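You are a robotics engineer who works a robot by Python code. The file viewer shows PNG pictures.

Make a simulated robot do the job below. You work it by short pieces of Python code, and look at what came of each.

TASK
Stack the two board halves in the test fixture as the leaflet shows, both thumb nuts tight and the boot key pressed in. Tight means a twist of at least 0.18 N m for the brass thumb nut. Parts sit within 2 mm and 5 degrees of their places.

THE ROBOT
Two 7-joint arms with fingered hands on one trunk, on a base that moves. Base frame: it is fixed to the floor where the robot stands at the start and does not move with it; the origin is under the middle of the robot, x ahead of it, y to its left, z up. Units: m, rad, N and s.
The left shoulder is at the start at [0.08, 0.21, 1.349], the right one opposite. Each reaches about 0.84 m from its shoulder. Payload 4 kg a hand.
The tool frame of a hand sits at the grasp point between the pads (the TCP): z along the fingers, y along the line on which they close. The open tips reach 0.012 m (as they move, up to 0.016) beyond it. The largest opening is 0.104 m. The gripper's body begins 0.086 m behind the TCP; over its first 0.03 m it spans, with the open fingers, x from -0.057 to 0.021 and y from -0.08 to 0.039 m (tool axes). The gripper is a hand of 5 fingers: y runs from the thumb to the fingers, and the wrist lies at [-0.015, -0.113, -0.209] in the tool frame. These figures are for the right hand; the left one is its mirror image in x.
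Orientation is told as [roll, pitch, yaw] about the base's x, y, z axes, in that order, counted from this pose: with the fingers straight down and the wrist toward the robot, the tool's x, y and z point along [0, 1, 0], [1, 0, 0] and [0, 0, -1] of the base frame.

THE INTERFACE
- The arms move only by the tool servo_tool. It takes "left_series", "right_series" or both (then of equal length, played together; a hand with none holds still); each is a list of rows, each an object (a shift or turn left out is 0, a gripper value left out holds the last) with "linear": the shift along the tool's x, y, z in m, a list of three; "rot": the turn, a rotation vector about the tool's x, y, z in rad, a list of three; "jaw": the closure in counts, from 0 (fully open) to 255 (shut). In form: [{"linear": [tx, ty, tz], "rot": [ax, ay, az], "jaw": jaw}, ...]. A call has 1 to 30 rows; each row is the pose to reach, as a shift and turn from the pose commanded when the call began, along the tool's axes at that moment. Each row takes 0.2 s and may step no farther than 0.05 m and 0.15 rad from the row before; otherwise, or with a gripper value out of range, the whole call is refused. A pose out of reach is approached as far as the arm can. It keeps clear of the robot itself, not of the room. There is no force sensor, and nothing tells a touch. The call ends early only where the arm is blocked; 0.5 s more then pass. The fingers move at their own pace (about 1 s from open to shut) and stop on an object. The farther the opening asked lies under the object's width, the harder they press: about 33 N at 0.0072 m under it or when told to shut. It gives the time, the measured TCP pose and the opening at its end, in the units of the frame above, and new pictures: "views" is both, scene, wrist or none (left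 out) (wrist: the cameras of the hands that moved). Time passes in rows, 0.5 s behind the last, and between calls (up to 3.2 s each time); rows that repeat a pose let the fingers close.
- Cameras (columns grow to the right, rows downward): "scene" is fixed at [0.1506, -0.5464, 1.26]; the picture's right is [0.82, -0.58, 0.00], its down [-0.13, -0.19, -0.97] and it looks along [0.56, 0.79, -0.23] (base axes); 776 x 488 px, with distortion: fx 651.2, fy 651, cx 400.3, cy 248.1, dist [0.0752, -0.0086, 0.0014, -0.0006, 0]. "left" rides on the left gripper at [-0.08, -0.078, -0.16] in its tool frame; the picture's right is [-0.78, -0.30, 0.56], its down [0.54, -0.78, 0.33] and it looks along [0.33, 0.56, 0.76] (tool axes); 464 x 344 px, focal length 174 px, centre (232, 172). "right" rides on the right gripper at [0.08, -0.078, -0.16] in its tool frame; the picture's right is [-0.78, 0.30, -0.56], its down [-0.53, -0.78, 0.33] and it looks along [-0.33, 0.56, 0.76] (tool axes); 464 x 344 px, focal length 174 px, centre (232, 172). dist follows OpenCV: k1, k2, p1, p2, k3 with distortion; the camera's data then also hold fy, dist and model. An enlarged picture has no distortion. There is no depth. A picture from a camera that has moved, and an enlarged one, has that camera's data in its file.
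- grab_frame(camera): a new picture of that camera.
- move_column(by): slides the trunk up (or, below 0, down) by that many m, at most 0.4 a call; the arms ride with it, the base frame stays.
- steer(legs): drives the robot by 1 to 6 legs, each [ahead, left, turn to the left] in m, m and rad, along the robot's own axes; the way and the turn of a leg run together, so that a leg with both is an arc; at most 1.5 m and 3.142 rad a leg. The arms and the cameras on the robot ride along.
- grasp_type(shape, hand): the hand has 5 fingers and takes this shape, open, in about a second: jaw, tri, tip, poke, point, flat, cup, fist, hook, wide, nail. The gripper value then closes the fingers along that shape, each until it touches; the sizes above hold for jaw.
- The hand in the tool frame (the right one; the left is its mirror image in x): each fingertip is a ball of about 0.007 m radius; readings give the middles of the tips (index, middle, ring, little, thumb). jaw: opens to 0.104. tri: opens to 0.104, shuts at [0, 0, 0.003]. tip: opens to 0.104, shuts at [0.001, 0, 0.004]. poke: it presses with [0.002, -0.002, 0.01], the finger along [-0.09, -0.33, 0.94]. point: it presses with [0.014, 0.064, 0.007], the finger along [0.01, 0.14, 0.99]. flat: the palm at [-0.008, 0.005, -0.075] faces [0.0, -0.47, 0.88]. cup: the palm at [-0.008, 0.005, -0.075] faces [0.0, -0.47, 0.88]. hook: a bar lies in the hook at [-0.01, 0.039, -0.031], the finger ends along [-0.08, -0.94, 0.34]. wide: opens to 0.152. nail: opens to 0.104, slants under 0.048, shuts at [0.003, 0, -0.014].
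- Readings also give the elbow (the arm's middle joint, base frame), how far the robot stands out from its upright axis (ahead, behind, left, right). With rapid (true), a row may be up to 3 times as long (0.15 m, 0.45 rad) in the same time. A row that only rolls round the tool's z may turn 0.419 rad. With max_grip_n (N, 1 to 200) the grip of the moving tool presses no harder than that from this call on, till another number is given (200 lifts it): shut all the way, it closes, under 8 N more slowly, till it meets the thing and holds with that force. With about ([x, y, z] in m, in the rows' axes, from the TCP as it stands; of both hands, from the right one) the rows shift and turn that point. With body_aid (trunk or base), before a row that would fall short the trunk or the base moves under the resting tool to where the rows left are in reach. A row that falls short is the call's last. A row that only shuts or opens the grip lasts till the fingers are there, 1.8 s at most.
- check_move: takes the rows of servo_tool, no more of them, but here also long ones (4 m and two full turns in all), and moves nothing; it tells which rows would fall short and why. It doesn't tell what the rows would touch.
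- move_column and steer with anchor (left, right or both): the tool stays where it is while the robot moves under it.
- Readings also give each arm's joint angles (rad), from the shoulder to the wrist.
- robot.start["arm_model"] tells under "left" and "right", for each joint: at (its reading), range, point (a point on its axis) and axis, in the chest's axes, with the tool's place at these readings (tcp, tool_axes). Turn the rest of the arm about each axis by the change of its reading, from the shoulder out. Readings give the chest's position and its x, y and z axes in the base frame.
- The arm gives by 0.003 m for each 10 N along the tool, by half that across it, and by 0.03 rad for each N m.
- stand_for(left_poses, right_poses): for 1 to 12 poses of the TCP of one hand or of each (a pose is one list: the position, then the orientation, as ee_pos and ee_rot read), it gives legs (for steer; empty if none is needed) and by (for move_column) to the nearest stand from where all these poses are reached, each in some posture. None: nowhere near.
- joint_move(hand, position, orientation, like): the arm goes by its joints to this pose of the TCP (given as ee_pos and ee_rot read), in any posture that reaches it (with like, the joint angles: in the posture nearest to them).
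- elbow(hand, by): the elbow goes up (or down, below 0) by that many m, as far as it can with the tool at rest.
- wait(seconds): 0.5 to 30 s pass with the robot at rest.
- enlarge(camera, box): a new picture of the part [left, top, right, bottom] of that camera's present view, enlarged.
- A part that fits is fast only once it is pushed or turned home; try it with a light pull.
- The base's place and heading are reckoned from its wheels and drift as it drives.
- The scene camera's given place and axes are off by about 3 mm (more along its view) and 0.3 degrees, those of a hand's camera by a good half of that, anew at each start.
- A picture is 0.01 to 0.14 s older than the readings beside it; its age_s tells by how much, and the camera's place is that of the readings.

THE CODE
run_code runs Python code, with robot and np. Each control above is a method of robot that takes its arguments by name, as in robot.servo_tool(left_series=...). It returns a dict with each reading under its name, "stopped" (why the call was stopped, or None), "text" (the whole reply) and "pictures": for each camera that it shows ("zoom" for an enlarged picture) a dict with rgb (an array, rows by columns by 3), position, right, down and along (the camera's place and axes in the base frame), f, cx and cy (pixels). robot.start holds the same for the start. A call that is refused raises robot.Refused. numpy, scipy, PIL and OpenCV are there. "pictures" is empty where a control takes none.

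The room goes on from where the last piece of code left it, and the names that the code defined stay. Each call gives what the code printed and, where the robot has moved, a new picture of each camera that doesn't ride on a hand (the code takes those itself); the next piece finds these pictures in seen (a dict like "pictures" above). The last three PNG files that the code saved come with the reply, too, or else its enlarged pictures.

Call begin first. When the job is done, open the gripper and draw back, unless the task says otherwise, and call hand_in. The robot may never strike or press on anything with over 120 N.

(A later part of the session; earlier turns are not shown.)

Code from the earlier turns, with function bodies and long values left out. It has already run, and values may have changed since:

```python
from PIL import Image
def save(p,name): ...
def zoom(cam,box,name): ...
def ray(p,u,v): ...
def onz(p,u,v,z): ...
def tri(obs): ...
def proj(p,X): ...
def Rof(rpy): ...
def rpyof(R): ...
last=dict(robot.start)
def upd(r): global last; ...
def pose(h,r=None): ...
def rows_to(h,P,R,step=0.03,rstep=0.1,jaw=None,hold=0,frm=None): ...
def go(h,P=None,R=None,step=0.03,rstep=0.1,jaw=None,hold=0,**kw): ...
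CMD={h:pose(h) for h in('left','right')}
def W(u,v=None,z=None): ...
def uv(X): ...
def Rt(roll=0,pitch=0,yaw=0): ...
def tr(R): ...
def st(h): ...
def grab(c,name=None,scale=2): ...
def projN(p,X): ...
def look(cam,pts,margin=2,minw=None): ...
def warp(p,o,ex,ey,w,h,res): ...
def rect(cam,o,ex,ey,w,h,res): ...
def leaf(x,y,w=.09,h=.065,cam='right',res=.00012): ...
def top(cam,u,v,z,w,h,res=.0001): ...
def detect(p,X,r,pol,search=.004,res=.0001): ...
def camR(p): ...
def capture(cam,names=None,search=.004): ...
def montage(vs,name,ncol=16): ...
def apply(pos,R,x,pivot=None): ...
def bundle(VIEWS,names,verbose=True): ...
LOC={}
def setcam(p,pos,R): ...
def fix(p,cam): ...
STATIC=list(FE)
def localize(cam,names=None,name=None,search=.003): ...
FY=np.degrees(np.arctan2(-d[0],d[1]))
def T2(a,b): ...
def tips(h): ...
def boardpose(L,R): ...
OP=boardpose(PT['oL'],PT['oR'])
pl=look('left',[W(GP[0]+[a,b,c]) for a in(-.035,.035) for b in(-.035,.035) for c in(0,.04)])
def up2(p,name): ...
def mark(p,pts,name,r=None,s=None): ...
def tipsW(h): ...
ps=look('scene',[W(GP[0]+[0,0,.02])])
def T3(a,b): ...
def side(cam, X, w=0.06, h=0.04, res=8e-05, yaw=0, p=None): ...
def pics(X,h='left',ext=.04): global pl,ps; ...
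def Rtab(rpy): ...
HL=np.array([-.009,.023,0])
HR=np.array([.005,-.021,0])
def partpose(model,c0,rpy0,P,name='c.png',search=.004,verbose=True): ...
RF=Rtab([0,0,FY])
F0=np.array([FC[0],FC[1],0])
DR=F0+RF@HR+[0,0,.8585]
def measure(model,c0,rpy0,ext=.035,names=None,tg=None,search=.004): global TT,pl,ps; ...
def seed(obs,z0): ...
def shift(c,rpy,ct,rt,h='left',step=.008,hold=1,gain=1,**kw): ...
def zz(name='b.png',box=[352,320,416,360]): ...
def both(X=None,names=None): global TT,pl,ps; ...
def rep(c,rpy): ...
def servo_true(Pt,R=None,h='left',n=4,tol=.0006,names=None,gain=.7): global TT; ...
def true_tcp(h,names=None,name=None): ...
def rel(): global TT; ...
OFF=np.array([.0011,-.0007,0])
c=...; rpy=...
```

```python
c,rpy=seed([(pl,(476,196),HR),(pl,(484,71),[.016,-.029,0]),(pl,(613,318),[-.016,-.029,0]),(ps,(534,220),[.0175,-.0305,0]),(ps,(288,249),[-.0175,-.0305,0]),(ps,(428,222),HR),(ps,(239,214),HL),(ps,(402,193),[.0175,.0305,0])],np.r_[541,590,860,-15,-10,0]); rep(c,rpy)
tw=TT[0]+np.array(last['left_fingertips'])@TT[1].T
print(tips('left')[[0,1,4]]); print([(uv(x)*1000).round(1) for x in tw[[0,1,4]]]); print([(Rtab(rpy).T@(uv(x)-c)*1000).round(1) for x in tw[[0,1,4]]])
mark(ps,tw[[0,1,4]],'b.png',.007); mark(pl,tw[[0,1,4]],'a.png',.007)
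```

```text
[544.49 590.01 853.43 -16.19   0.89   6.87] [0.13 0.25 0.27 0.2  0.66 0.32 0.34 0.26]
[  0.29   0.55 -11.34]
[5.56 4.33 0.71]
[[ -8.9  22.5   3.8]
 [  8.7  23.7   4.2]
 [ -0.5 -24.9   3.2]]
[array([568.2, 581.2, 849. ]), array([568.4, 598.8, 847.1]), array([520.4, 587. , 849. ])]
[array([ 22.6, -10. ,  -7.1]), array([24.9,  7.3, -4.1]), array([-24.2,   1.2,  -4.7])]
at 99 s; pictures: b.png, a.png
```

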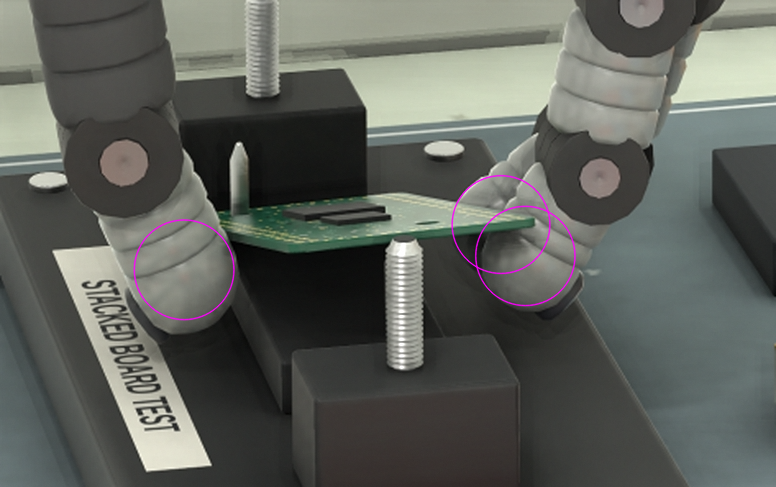

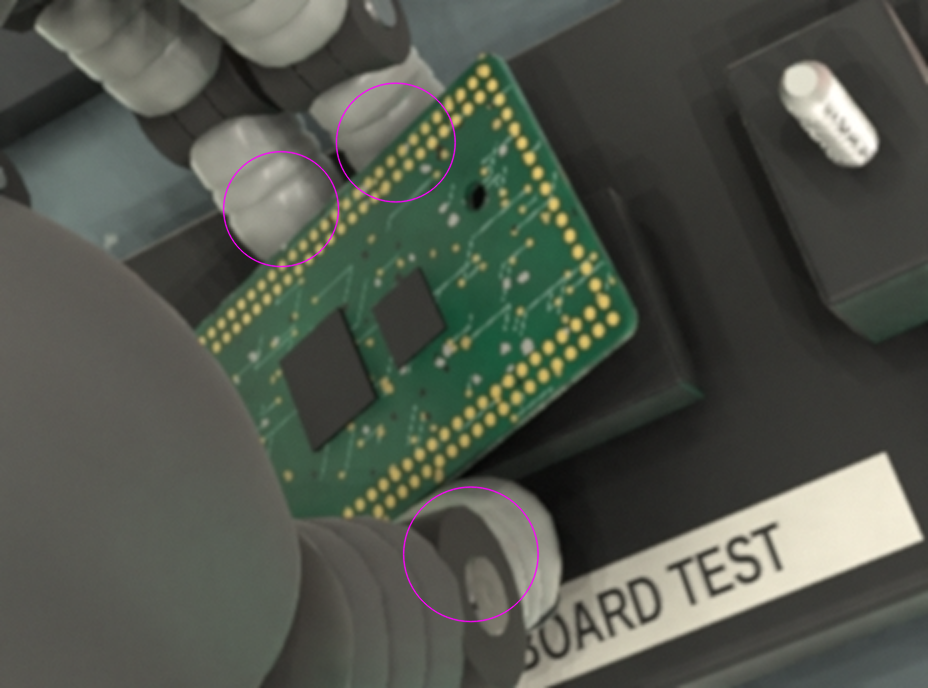

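```python
go('left',jaw=183,hold=3); zz('c.png')
go('left',CMD['left'][0]+W(0,0,.002),step=.001,hold=2)
both()
```

```text
left loc n 9 shift uvz mm [-0.03  0.23 -0.15] rot mrad [-0.7  0.3  0.4] med err 0.03 {}
tcp true [545.36 589.45 852.57] [-4.88  0.17  3.2 ] cmd [544.4 590.7 852.5] gap 0.0272
at 101 s; pictures: scene, c.png, a.png, b.png
```

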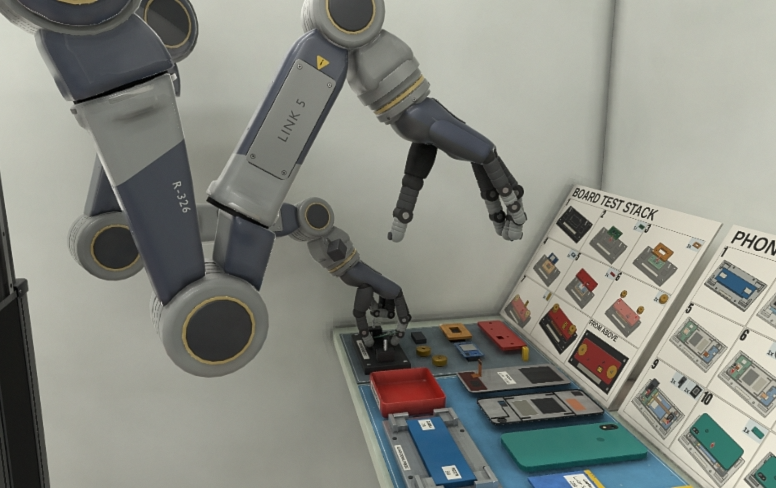

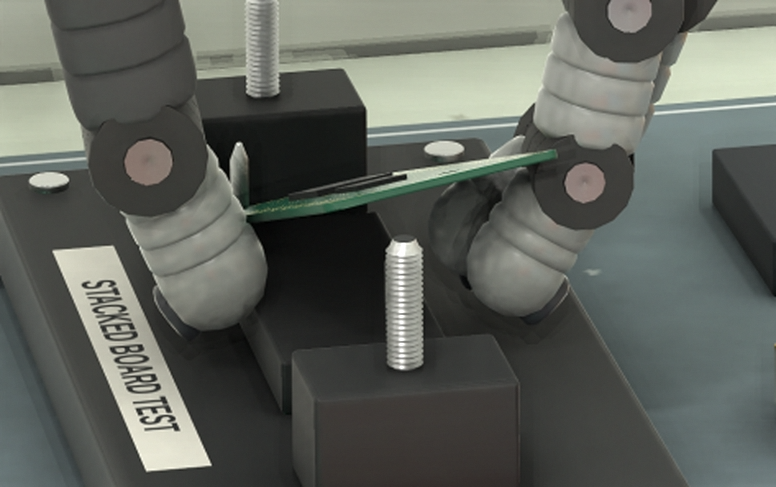

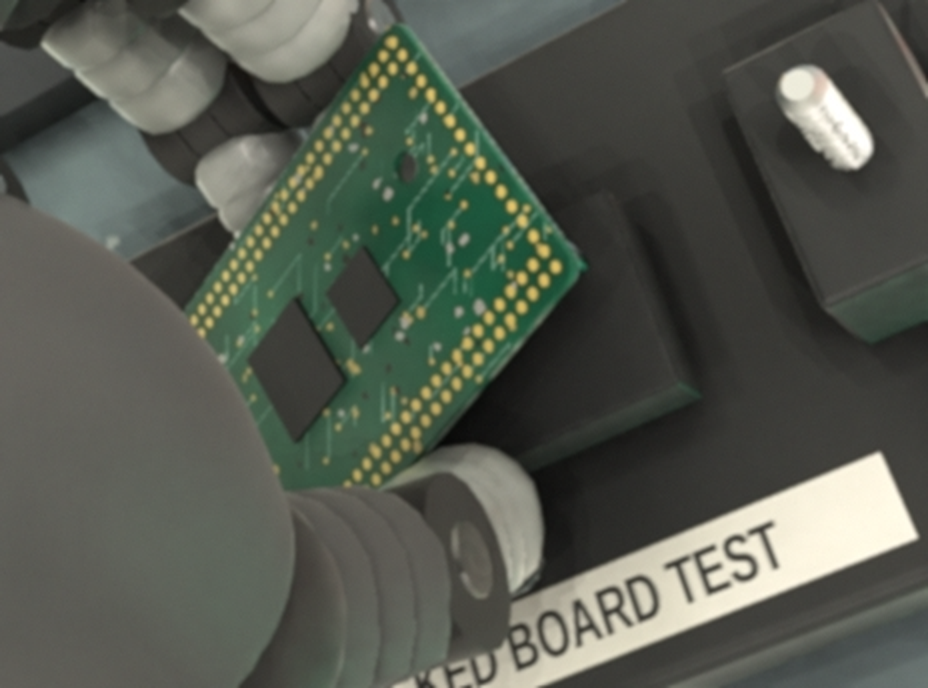

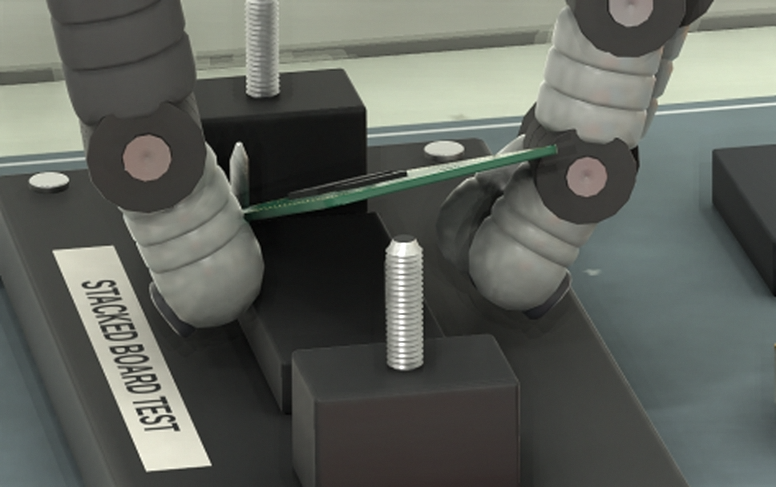

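```python
go('left',CMD['left'][0]+W(-.003,.008,0),Rt(-3,0,0),step=.001,hold=2)
both()
```

```text
left loc n 9 shift uvz mm [0.49 0.64 0.08] rot mrad [ 1.   0.7 -0.4] med err 0.03 {}
tcp true [541.62 596.72 853.63] [-3.21  0.    0.32] cmd [541.4 598.7 852.5] gap 0.0275
at 104 s; pictures: scene, a.png, b.png
```

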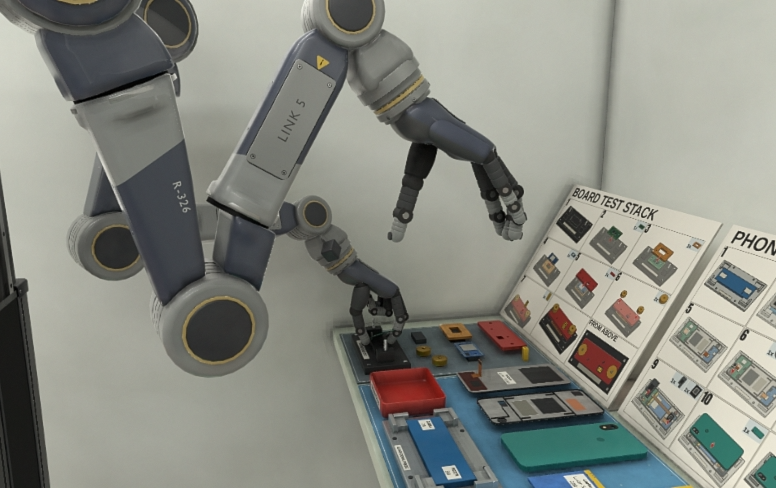

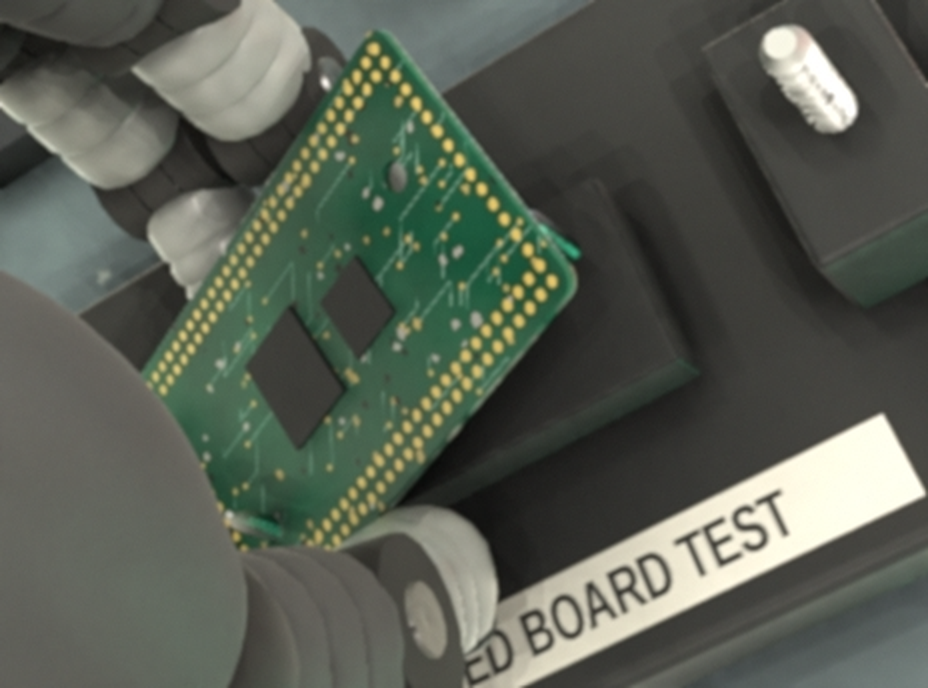

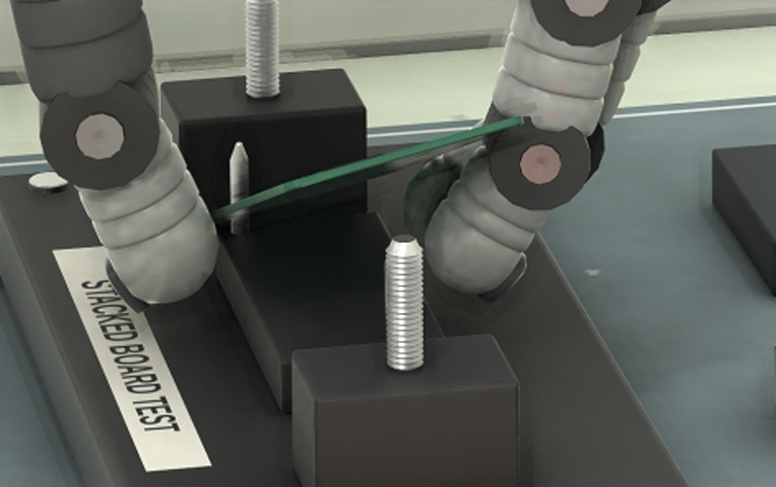

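```python
c,rpy=seed([(pl,(397,177),HR),(pl,(374,48),[.016,-.029,0]),(pl,(551,282),[-.016,-.029,0]),(pl,(270,527),HL),(ps,(523,117),[.0175,-.0305,0]),(ps,(284,184),[-.0175,-.0305,0]),(ps,(239,203),HL)],np.r_[541,590,860,-15,-10,0]); rep(c,rpy)
tw=TT[0]+np.array(last['left_fingertips'])@TT[1].T
print([(uv(x)*1000).round(1) for x in tw[[0,1,4]]]); print([(Rtab(rpy).T@(uv(x)-c)*1000).round(1) for x in tw[[0,1,4]]])
```

```text
[544.25 592.02 859.78 -25.58  -7.11  11.05] [0.18 0.52 0.28 0.28 0.28 0.75 0.24]
[ 0.19  0.6  -9.68]
[ 5.25  7.9  10.9 ]
[array([563.2, 587.7, 850.2]), array([562.4, 605.1, 849.2]), array([519.4, 595.6, 850.6])]
[array([ 16.4,  -2. , -13.9]), array([18.8, 14.1, -7.7]), array([-24.6,  10.2,  -2. ])]
at 104 s; pictures: none, as the robot has not moved
```

```python
go('left',CMD['left'][0]+W(0,-.008,0),step=.002,jaw=172,hold=2); go('left',jaw=160,hold=2); go('left',CMD['left'][0]+W(.002,0,0),jaw=130,hold=3)
go('left',W(.544,.590,.865),Rt(0,0,0),step=.004); go('left',W(.544,.575,.865),step=.005,hold=1)
both()
```

```text
left loc n 8 shift uvz mm [0.42 0.73 0.88] rot mrad [ 0.2 -0.1 -0.1] med err 0.02 {}
tcp true [544.88 573.04 865.6 ] [ 0.02 -0.02  0.05] cmd [544. 575. 865.] gap 0.05
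at 109 s; pictures: scene, a.png, b.png
```

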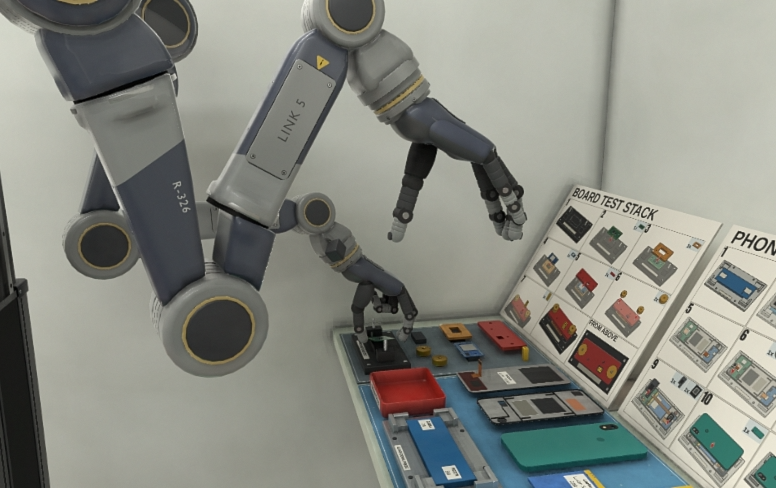

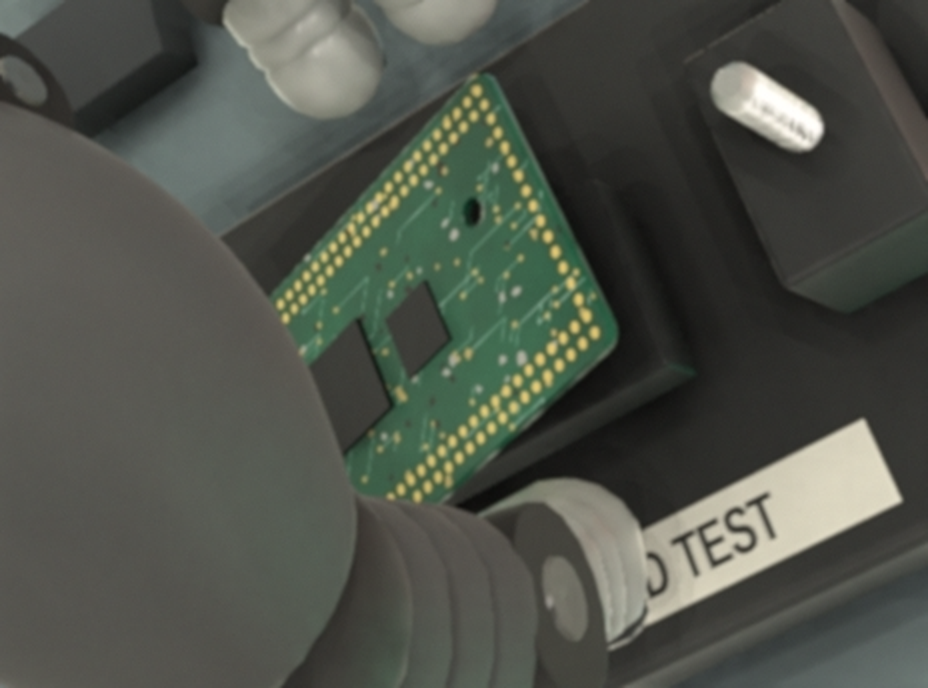

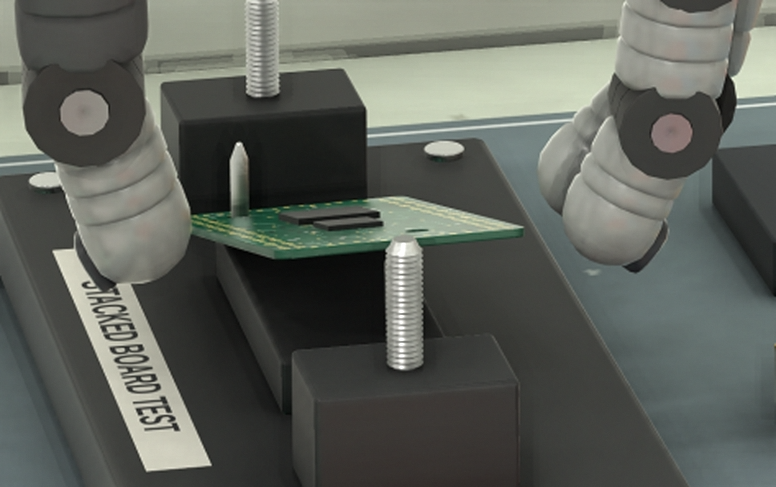

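```python
print('dowel R tip px',projN(ps,W(DR)))
def track():
    global c,rpy
    both()
    # hole R: dark blob near the expected place in the left picture
    X=DR+[.002,.0025,.0005]
    Y,s,t=detect(pl,X,.0015,-1,.004); print('hole R from left (at z %.1f)'%(X[2]*1000),((Y-DR)*1000).round(2),round(s,2))
track()
go('left',CMD['left'][0]+W(-.0085,0,0),step=.001,hold=1)
track()
```

```text
dowel R tip px [393.8722 243.2847]
left loc n 8 shift uvz mm [0.42 0.73 0.87] rot mrad [ 0.3 -0.1 -0.1] med err 0.02 {}
tcp true [544.88 573.04 865.59] [ 0.02 -0.02  0.05] cmd [544. 575. 865.] gap 0.05
hole R from left (at z 859.0) [3.94 3.49 0.5 ] 0.61
left loc n 8 shift uvz mm [ 1.01 -0.29  0.53] rot mrad [-0.6 -0.3  0. ] med err 0.03 {}
tcp true [536.77 573.24 865.24] [ 0.11 -0.02  0.05] cmd [535.5 575.  865. ] gap 0.05
hole R from left (at z 859.0) [1.75 2.73 0.5 ] 0.63
at 111 s; pictures: scene, a.png, b.png
```

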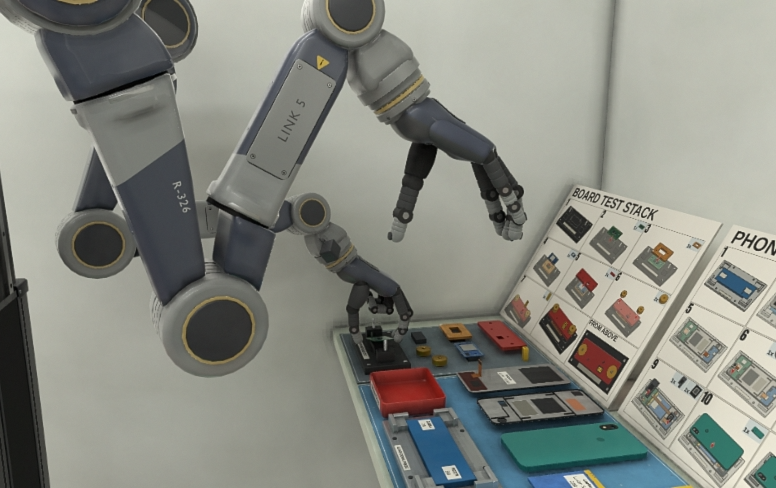

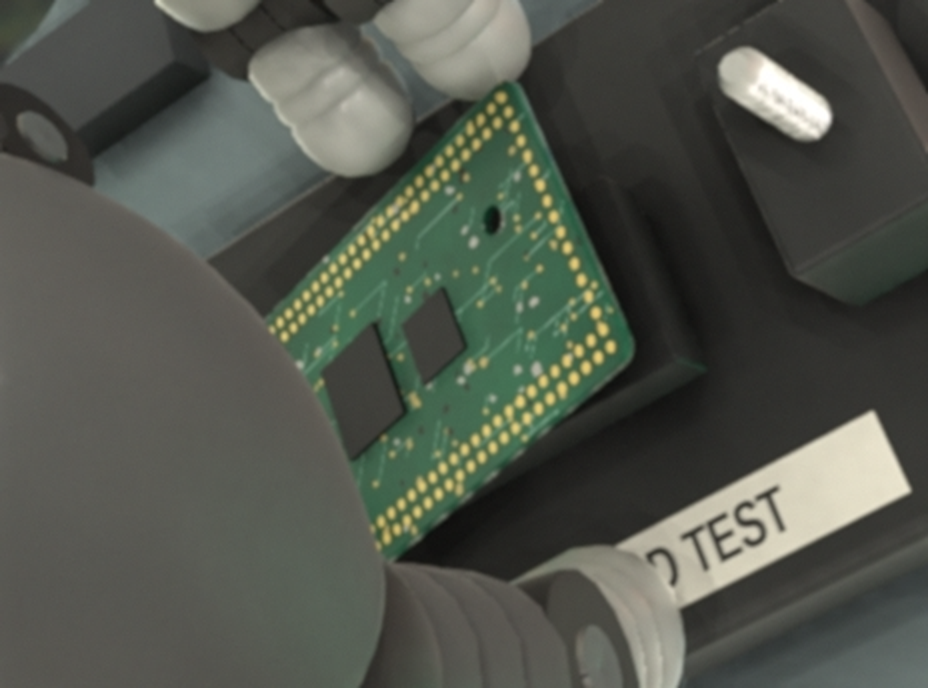

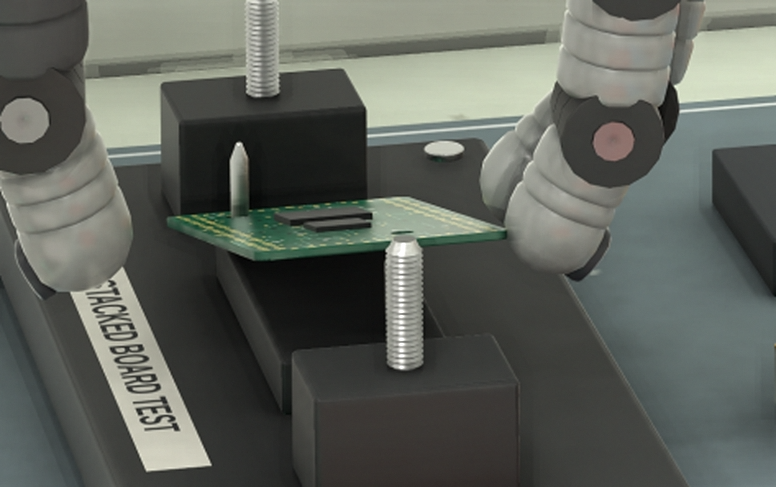

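```python
go('left',CMD['left'][0]+W(-.0022,-.002,0),step=.0005,hold=1)
track()
```

```text
left loc n 8 shift uvz mm [-0.16 -0.08  0.32] rot mrad [-0.3 -0.8 -0.6] med err 0.02 {}
tcp true [534.05 570.98 866.02] [0.04 0.01 0.05] cmd [533.3 573.  865. ] gap 0.05
hole R from left (at z 859.0) [-0.58  2.06  0.5 ] 0.56
at 113 s; pictures: scene, a.png, b.png
```

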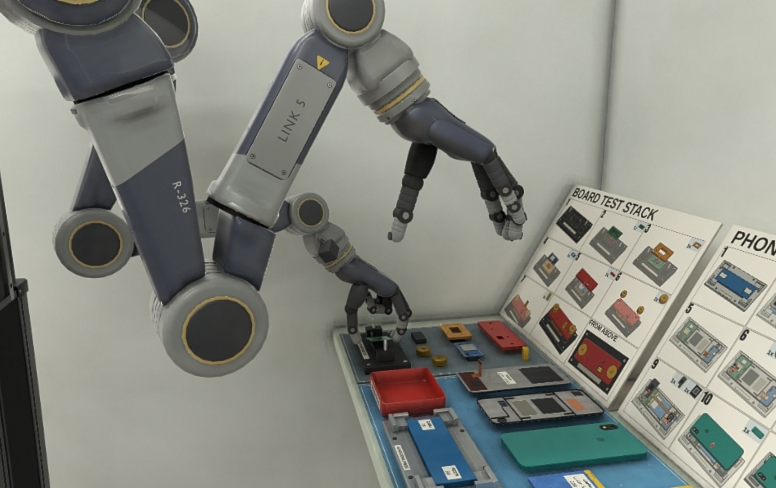

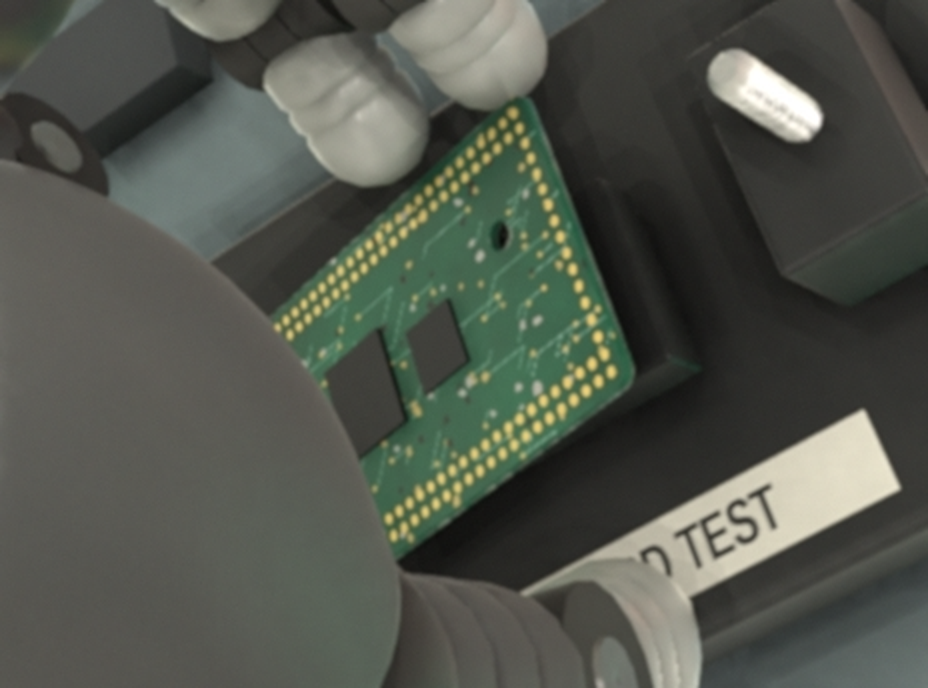

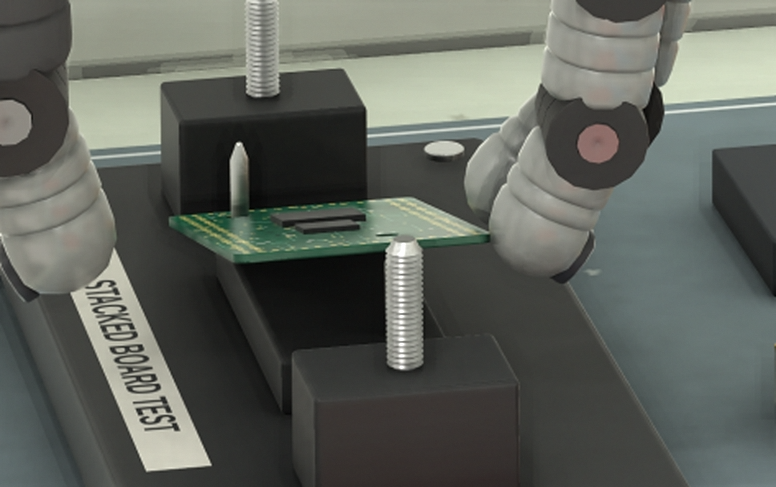

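```python
go('left',CMD['left'][0]+W(.006,0,0),step=.003); go('left',CMD['left'][0]+W(0,0,.04),step=.01)
upd(robot.grasp_type(shape='tip',hand='left'))
go('left',W(.546,.5615,.885),jaw=245,hold=6); print(tips('left'))
track()
```

```text
[[ -2.    5.7   3.1]
 [  8.9  -5.  -49. ]
 [ 24.9  -7.  -55.4]
 [ 36.6  -7.5 -63.1]
 [ -1.1  -8.7   2. ]]
left loc n 8 shift uvz mm [ 1.74 -1.11 -0.02] rot mrad [-1.2 -0.1  0.9] med err 0.03 {}
tcp true [546.66 560.37 886.63] [0.07 0.02 0.07] cmd [546.  561.5 885. ] gap 0.0088
hole R from left (at z 859.0) [0.28 2.4  0.5 ] 0.21
at 117 s; pictures: scene, a.png, b.png
```

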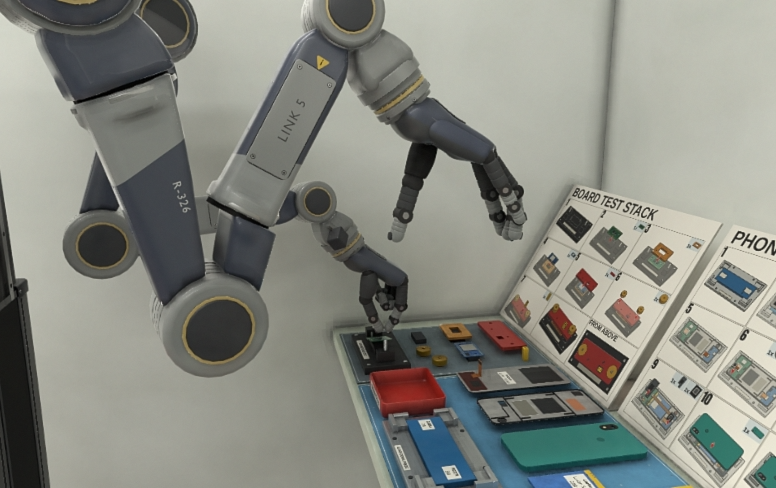

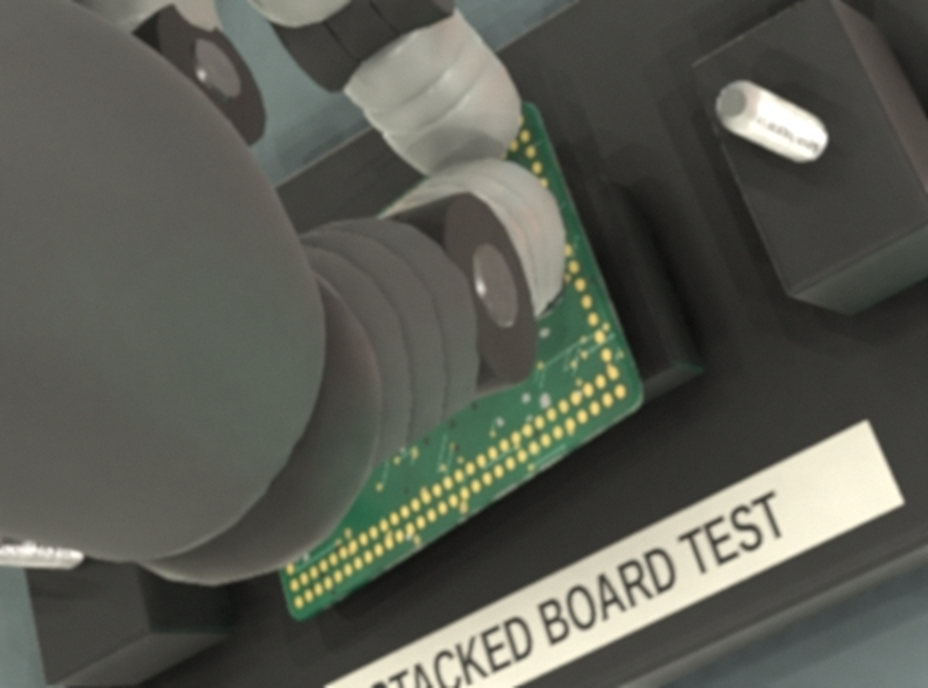

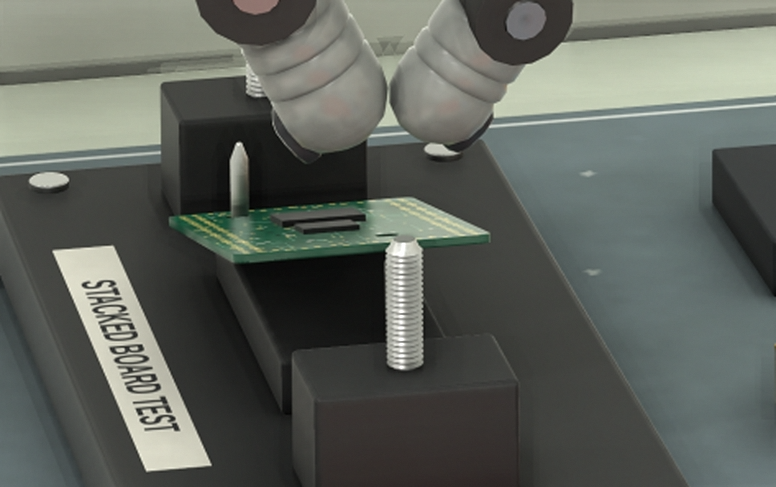

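```python
def strip(ims,name,ncol=2):
    while len(ims)%ncol: ims=ims+[np.zeros_like(ims[0])]
    Image.fromarray(np.vstack([np.hstack(ims[i:i+ncol]) for i in range(0,len(ims),ncol)])).save(name)
def snap(): return zz('t.png')['rgb'][100:340,130:560]
go('left',CMD['left'][0]+W(.0025,.001,-.009),step=.003,hold=1); ims=[snap()]
for i in range(3):
    go('left',CMD['left'][0]+W(0,0,-.001),step=.0005,hold=0); ims.append(snap())
strip(ims,'b.png'); print(uv(CMD['left'][0]))
```

```text
[0.5485 0.5625 0.873 ]
at 120 s; pictures: scene, t.png, b.png
```

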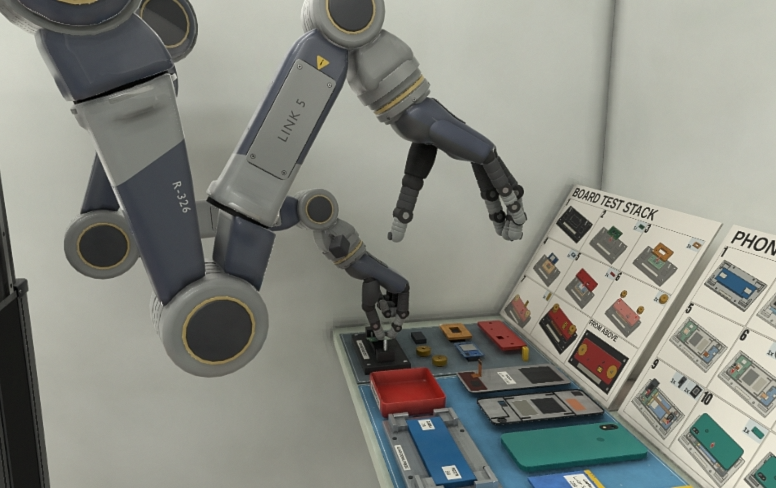

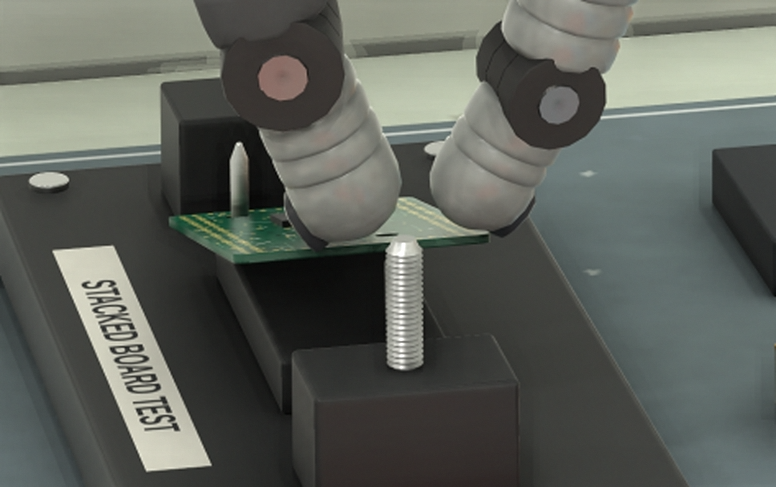

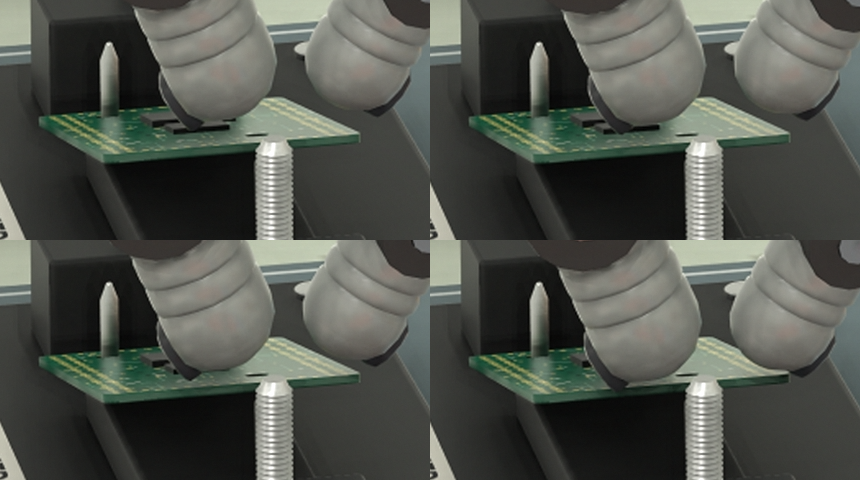

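```python
def zz(name='b.png',box=[352,320,416,360]):
    p=fix(robot.enlarge(camera='scene',box=box)['pictures']['zoom'],'scene')
    if name: save(p,name)
    return p
def snap(): return zz(None)['rgb'][100:340,130:560]
go('left',CMD['left'][0]+W(-.0025,0,0),step=.001,hold=1); ims=[snap()]
for i in range(3):
    go('left',CMD['left'][0]+W(0,0,-.0005),step=.00025,hold=0); ims.append(snap())
strip(ims,'b.png'); print(uv(CMD['left'][0]))
```

```text
[0.546  0.5625 0.8715]
at 124 s; pictures: scene, b.png
```

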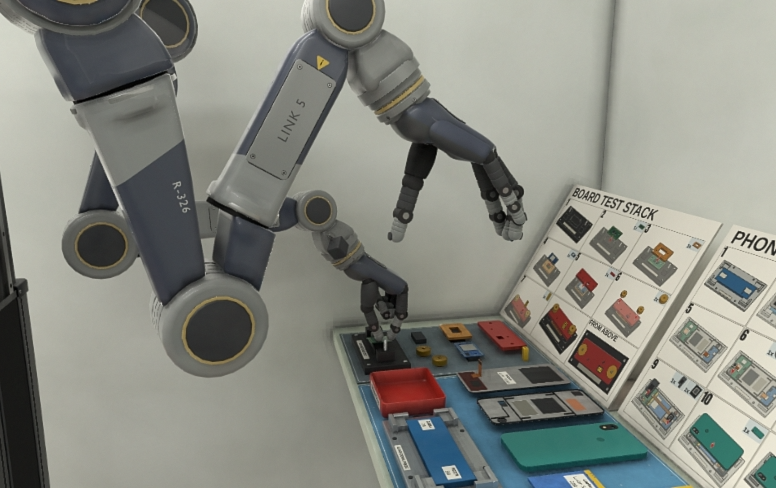

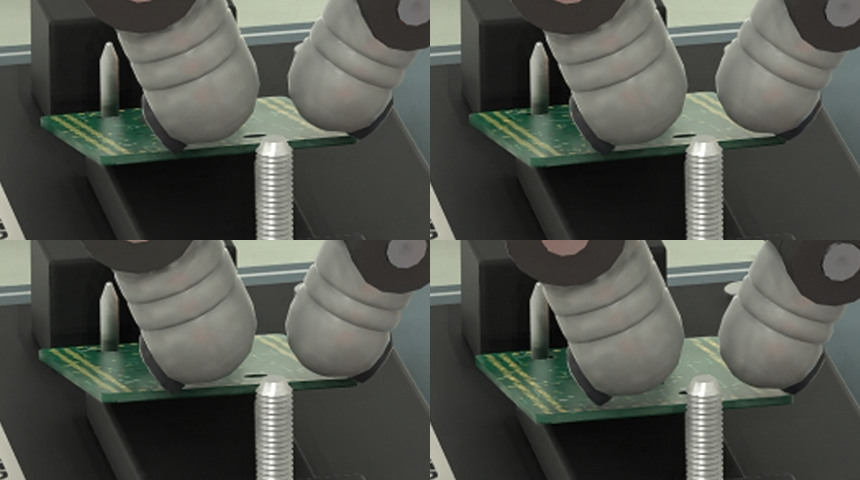

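```python
ims=[snap()]
for i in range(5):
    go('left',CMD['left'][0]+W(0,0,-.0007),step=.00035,hold=0); ims.append(snap())
strip(ims,'c.png'); print(uv(CMD['left'][0])); both()
```

```text
[0.546  0.5625 0.868 ]
left loc n 9 shift uvz mm [0.83 0.38 0.51] rot mrad [0.6 0.4 0.3] med err 0.03 {}
tcp true [547.08 560.77 868.91] [0.04 0.03 0.06] cmd [546.  562.5 868. ] gap 0.0035
at 127 s; pictures: scene, c.png, a.png, b.png
```

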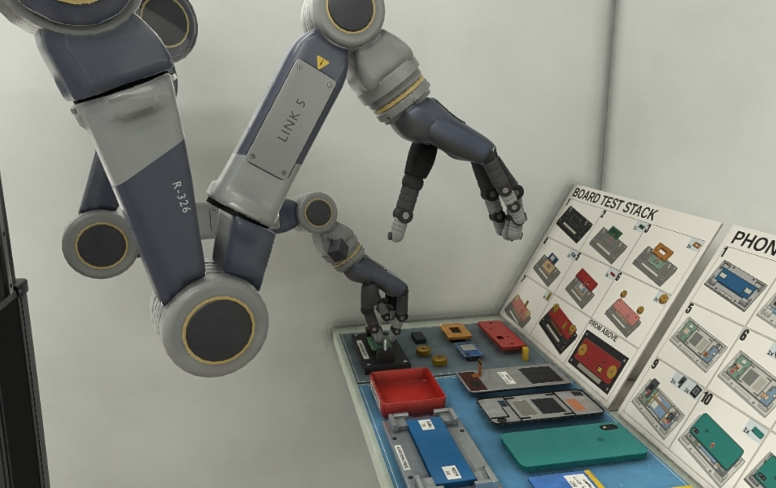

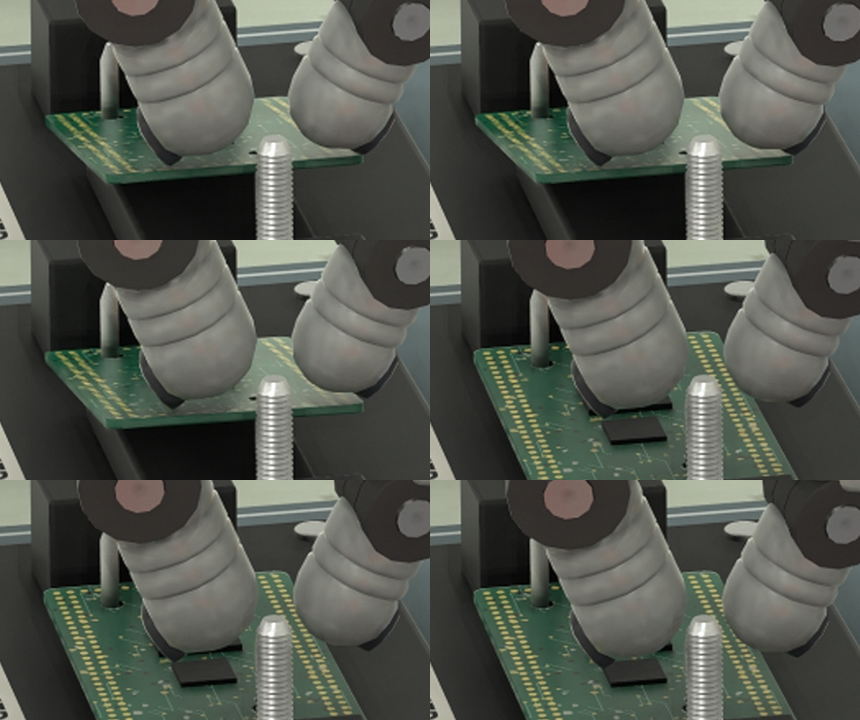

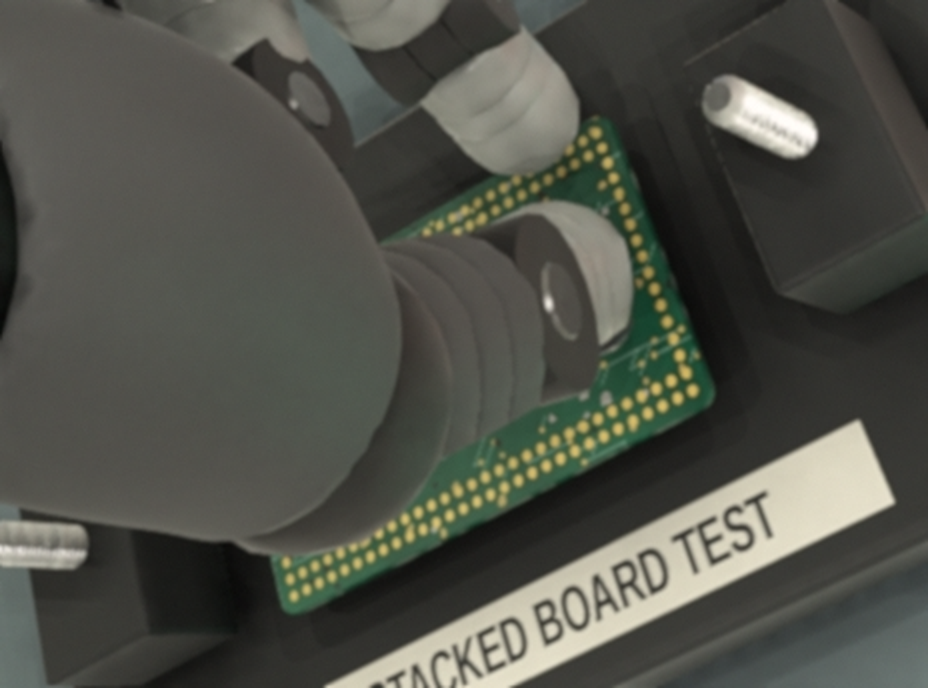

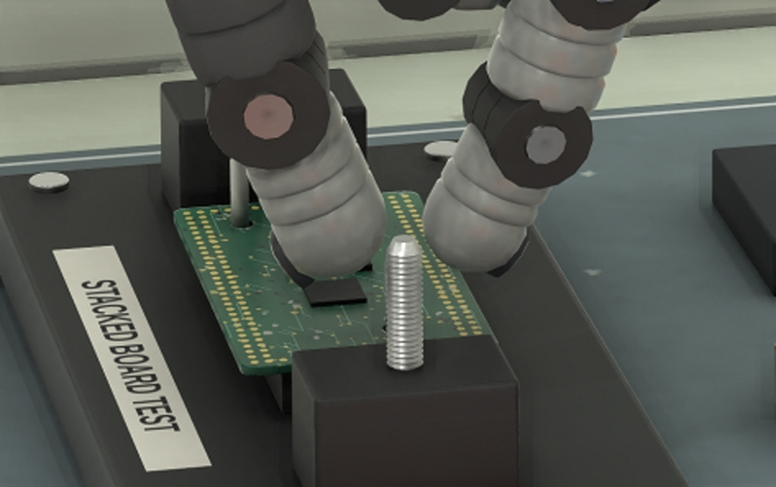

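```python
go('left',CMD['left'][0]+W(0,0,.035),step=.01)
upd(robot.grasp_type(shape='tri',hand='left'))
go('left',W(.575,.62,.915),Rt())
both()
c,rpy=seed([(ps,(174,209),[-.0175,.0305,0]),(ps,(417,192),[.0175,.0305,0]),(ps,(243,367),[-.0175,-.0305,0])],np.r_[541,587,846,0,0,0])
print([projN(ps,W(F0+RF@[a,b,0]+[0,0,.846])).round(1) for a,b in[(-.0175,.0305),(.0175,.0305),(-.0175,-.0305)]])
Image.fromarray(warp(pl,W(F0+[0,0,.846]),Rt(0,0,FY)@[-1,0,0],Rt(0,0,FY)@[0,-1,0],.08,.05,.0001)).save('c.png')
```

```text
left loc n 8 shift uvz mm [-0.2   0.26  1.09] rot mrad [ 0.5 -1.9 -0.4] med err 0.04 {}
tcp true [576.22 619.59 915.89] [ 0.04 -0.1   0.05] cmd [575. 620. 915.] gap 0.0963
[537.93 567.37 853.89  -0.33   0.42  -1.  ] [0. 0. 0.]
[array([172.9, 210.5]), array([410.8, 190.9]), array([246.9, 367.3])]
at 133 s; pictures: scene, a.png, b.png, c.png
```

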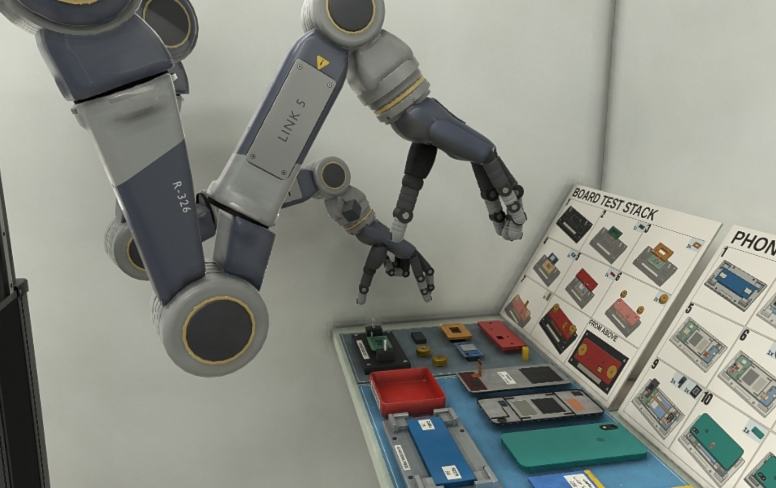

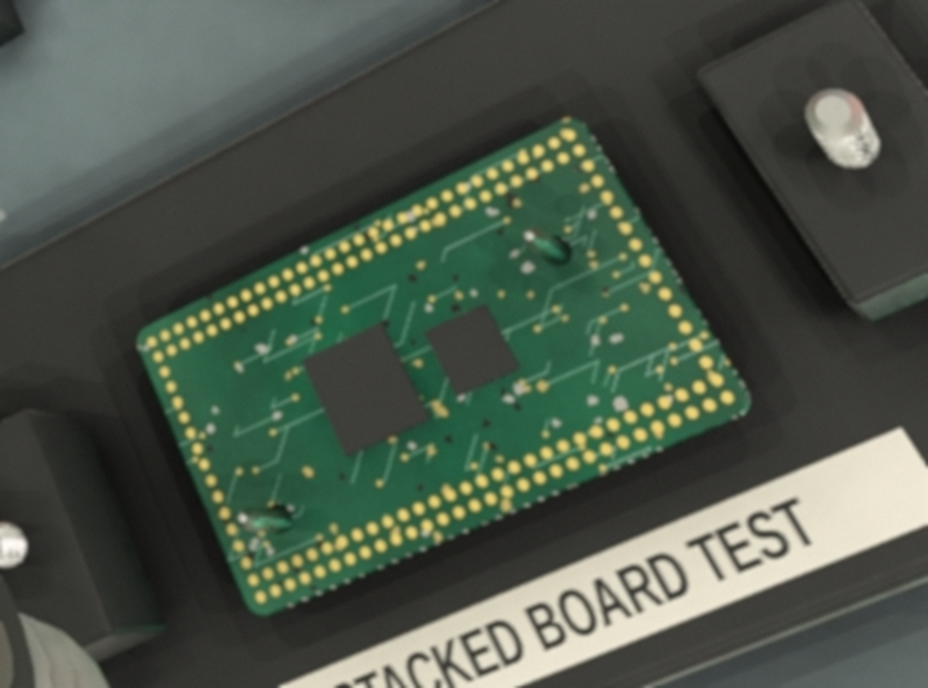

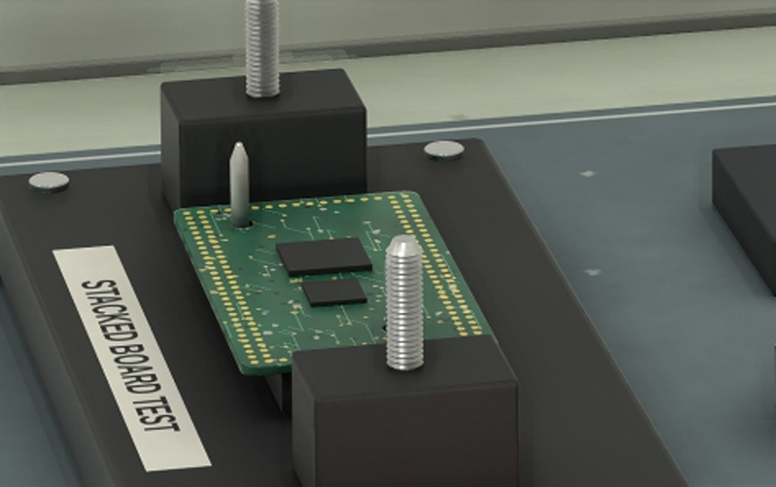

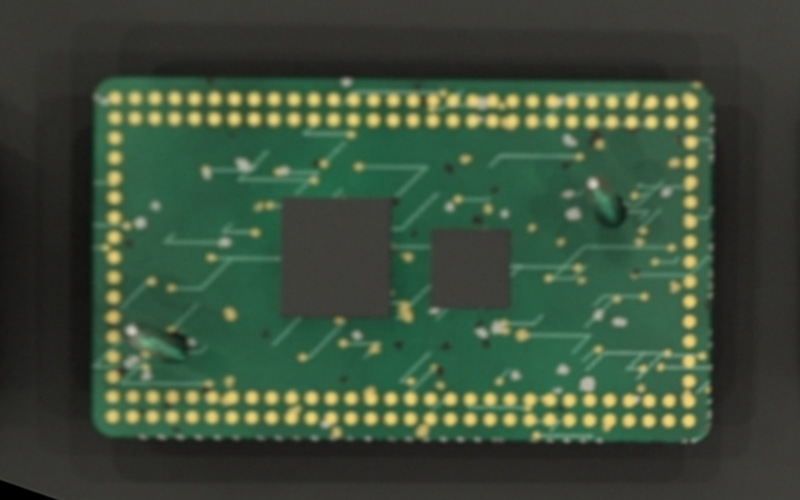

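```python
print(np.allclose(LOC['left'][0],pl['pos0'],atol=1e-6),LOC['left'][0]-pl['pos0'])
upd(robot.wait(seconds=.5))
TT=true_tcp('left',STATIC,'b.png')
pl=look('left',[W(F0+[a,b,.846]) for a in(-.025,.025) for b in(-.035,.035)]);print(np.allclose(LOC['left'][0],pl['pos0'],atol=1e-6))
Image.fromarray(warp(pl,W(F0+[0,0,.846]),Rt(0,0,FY)@[-1,0,0],Rt(0,0,FY)@[0,-1,0],.08,.05,.0001)).save('c.png')
ORANGE=dict(main=[('L',HL,.0015,-1,('scene','left','right')),('R',HR,.0015,-1,('scene','left','right'))])
po=look('left',[W(OP[0])]); pso=look('scene',[W(OP[0])])
c,rpy=partpose(ORANGE,OP[0]+[.0015,0,0],[0,0,0],{'left':po,'scene':pso},name='a.png',search=.003)
```

```text
False [ 0.0008 -0.0008 -0.0001]
left loc n 11 shift uvz mm [ 0.76 -0.27  1.22] rot mrad [ 0.8 -0.6  0.4] med err 0.04 {}
True
part c [694.14 641.65 836.68] rpy [-0.05 -0.   -1.56] res [('Ls', 0.0), ('Rs', 0.0)]
at 138 s; pictures: scene, b.png, c.png, a.png
```

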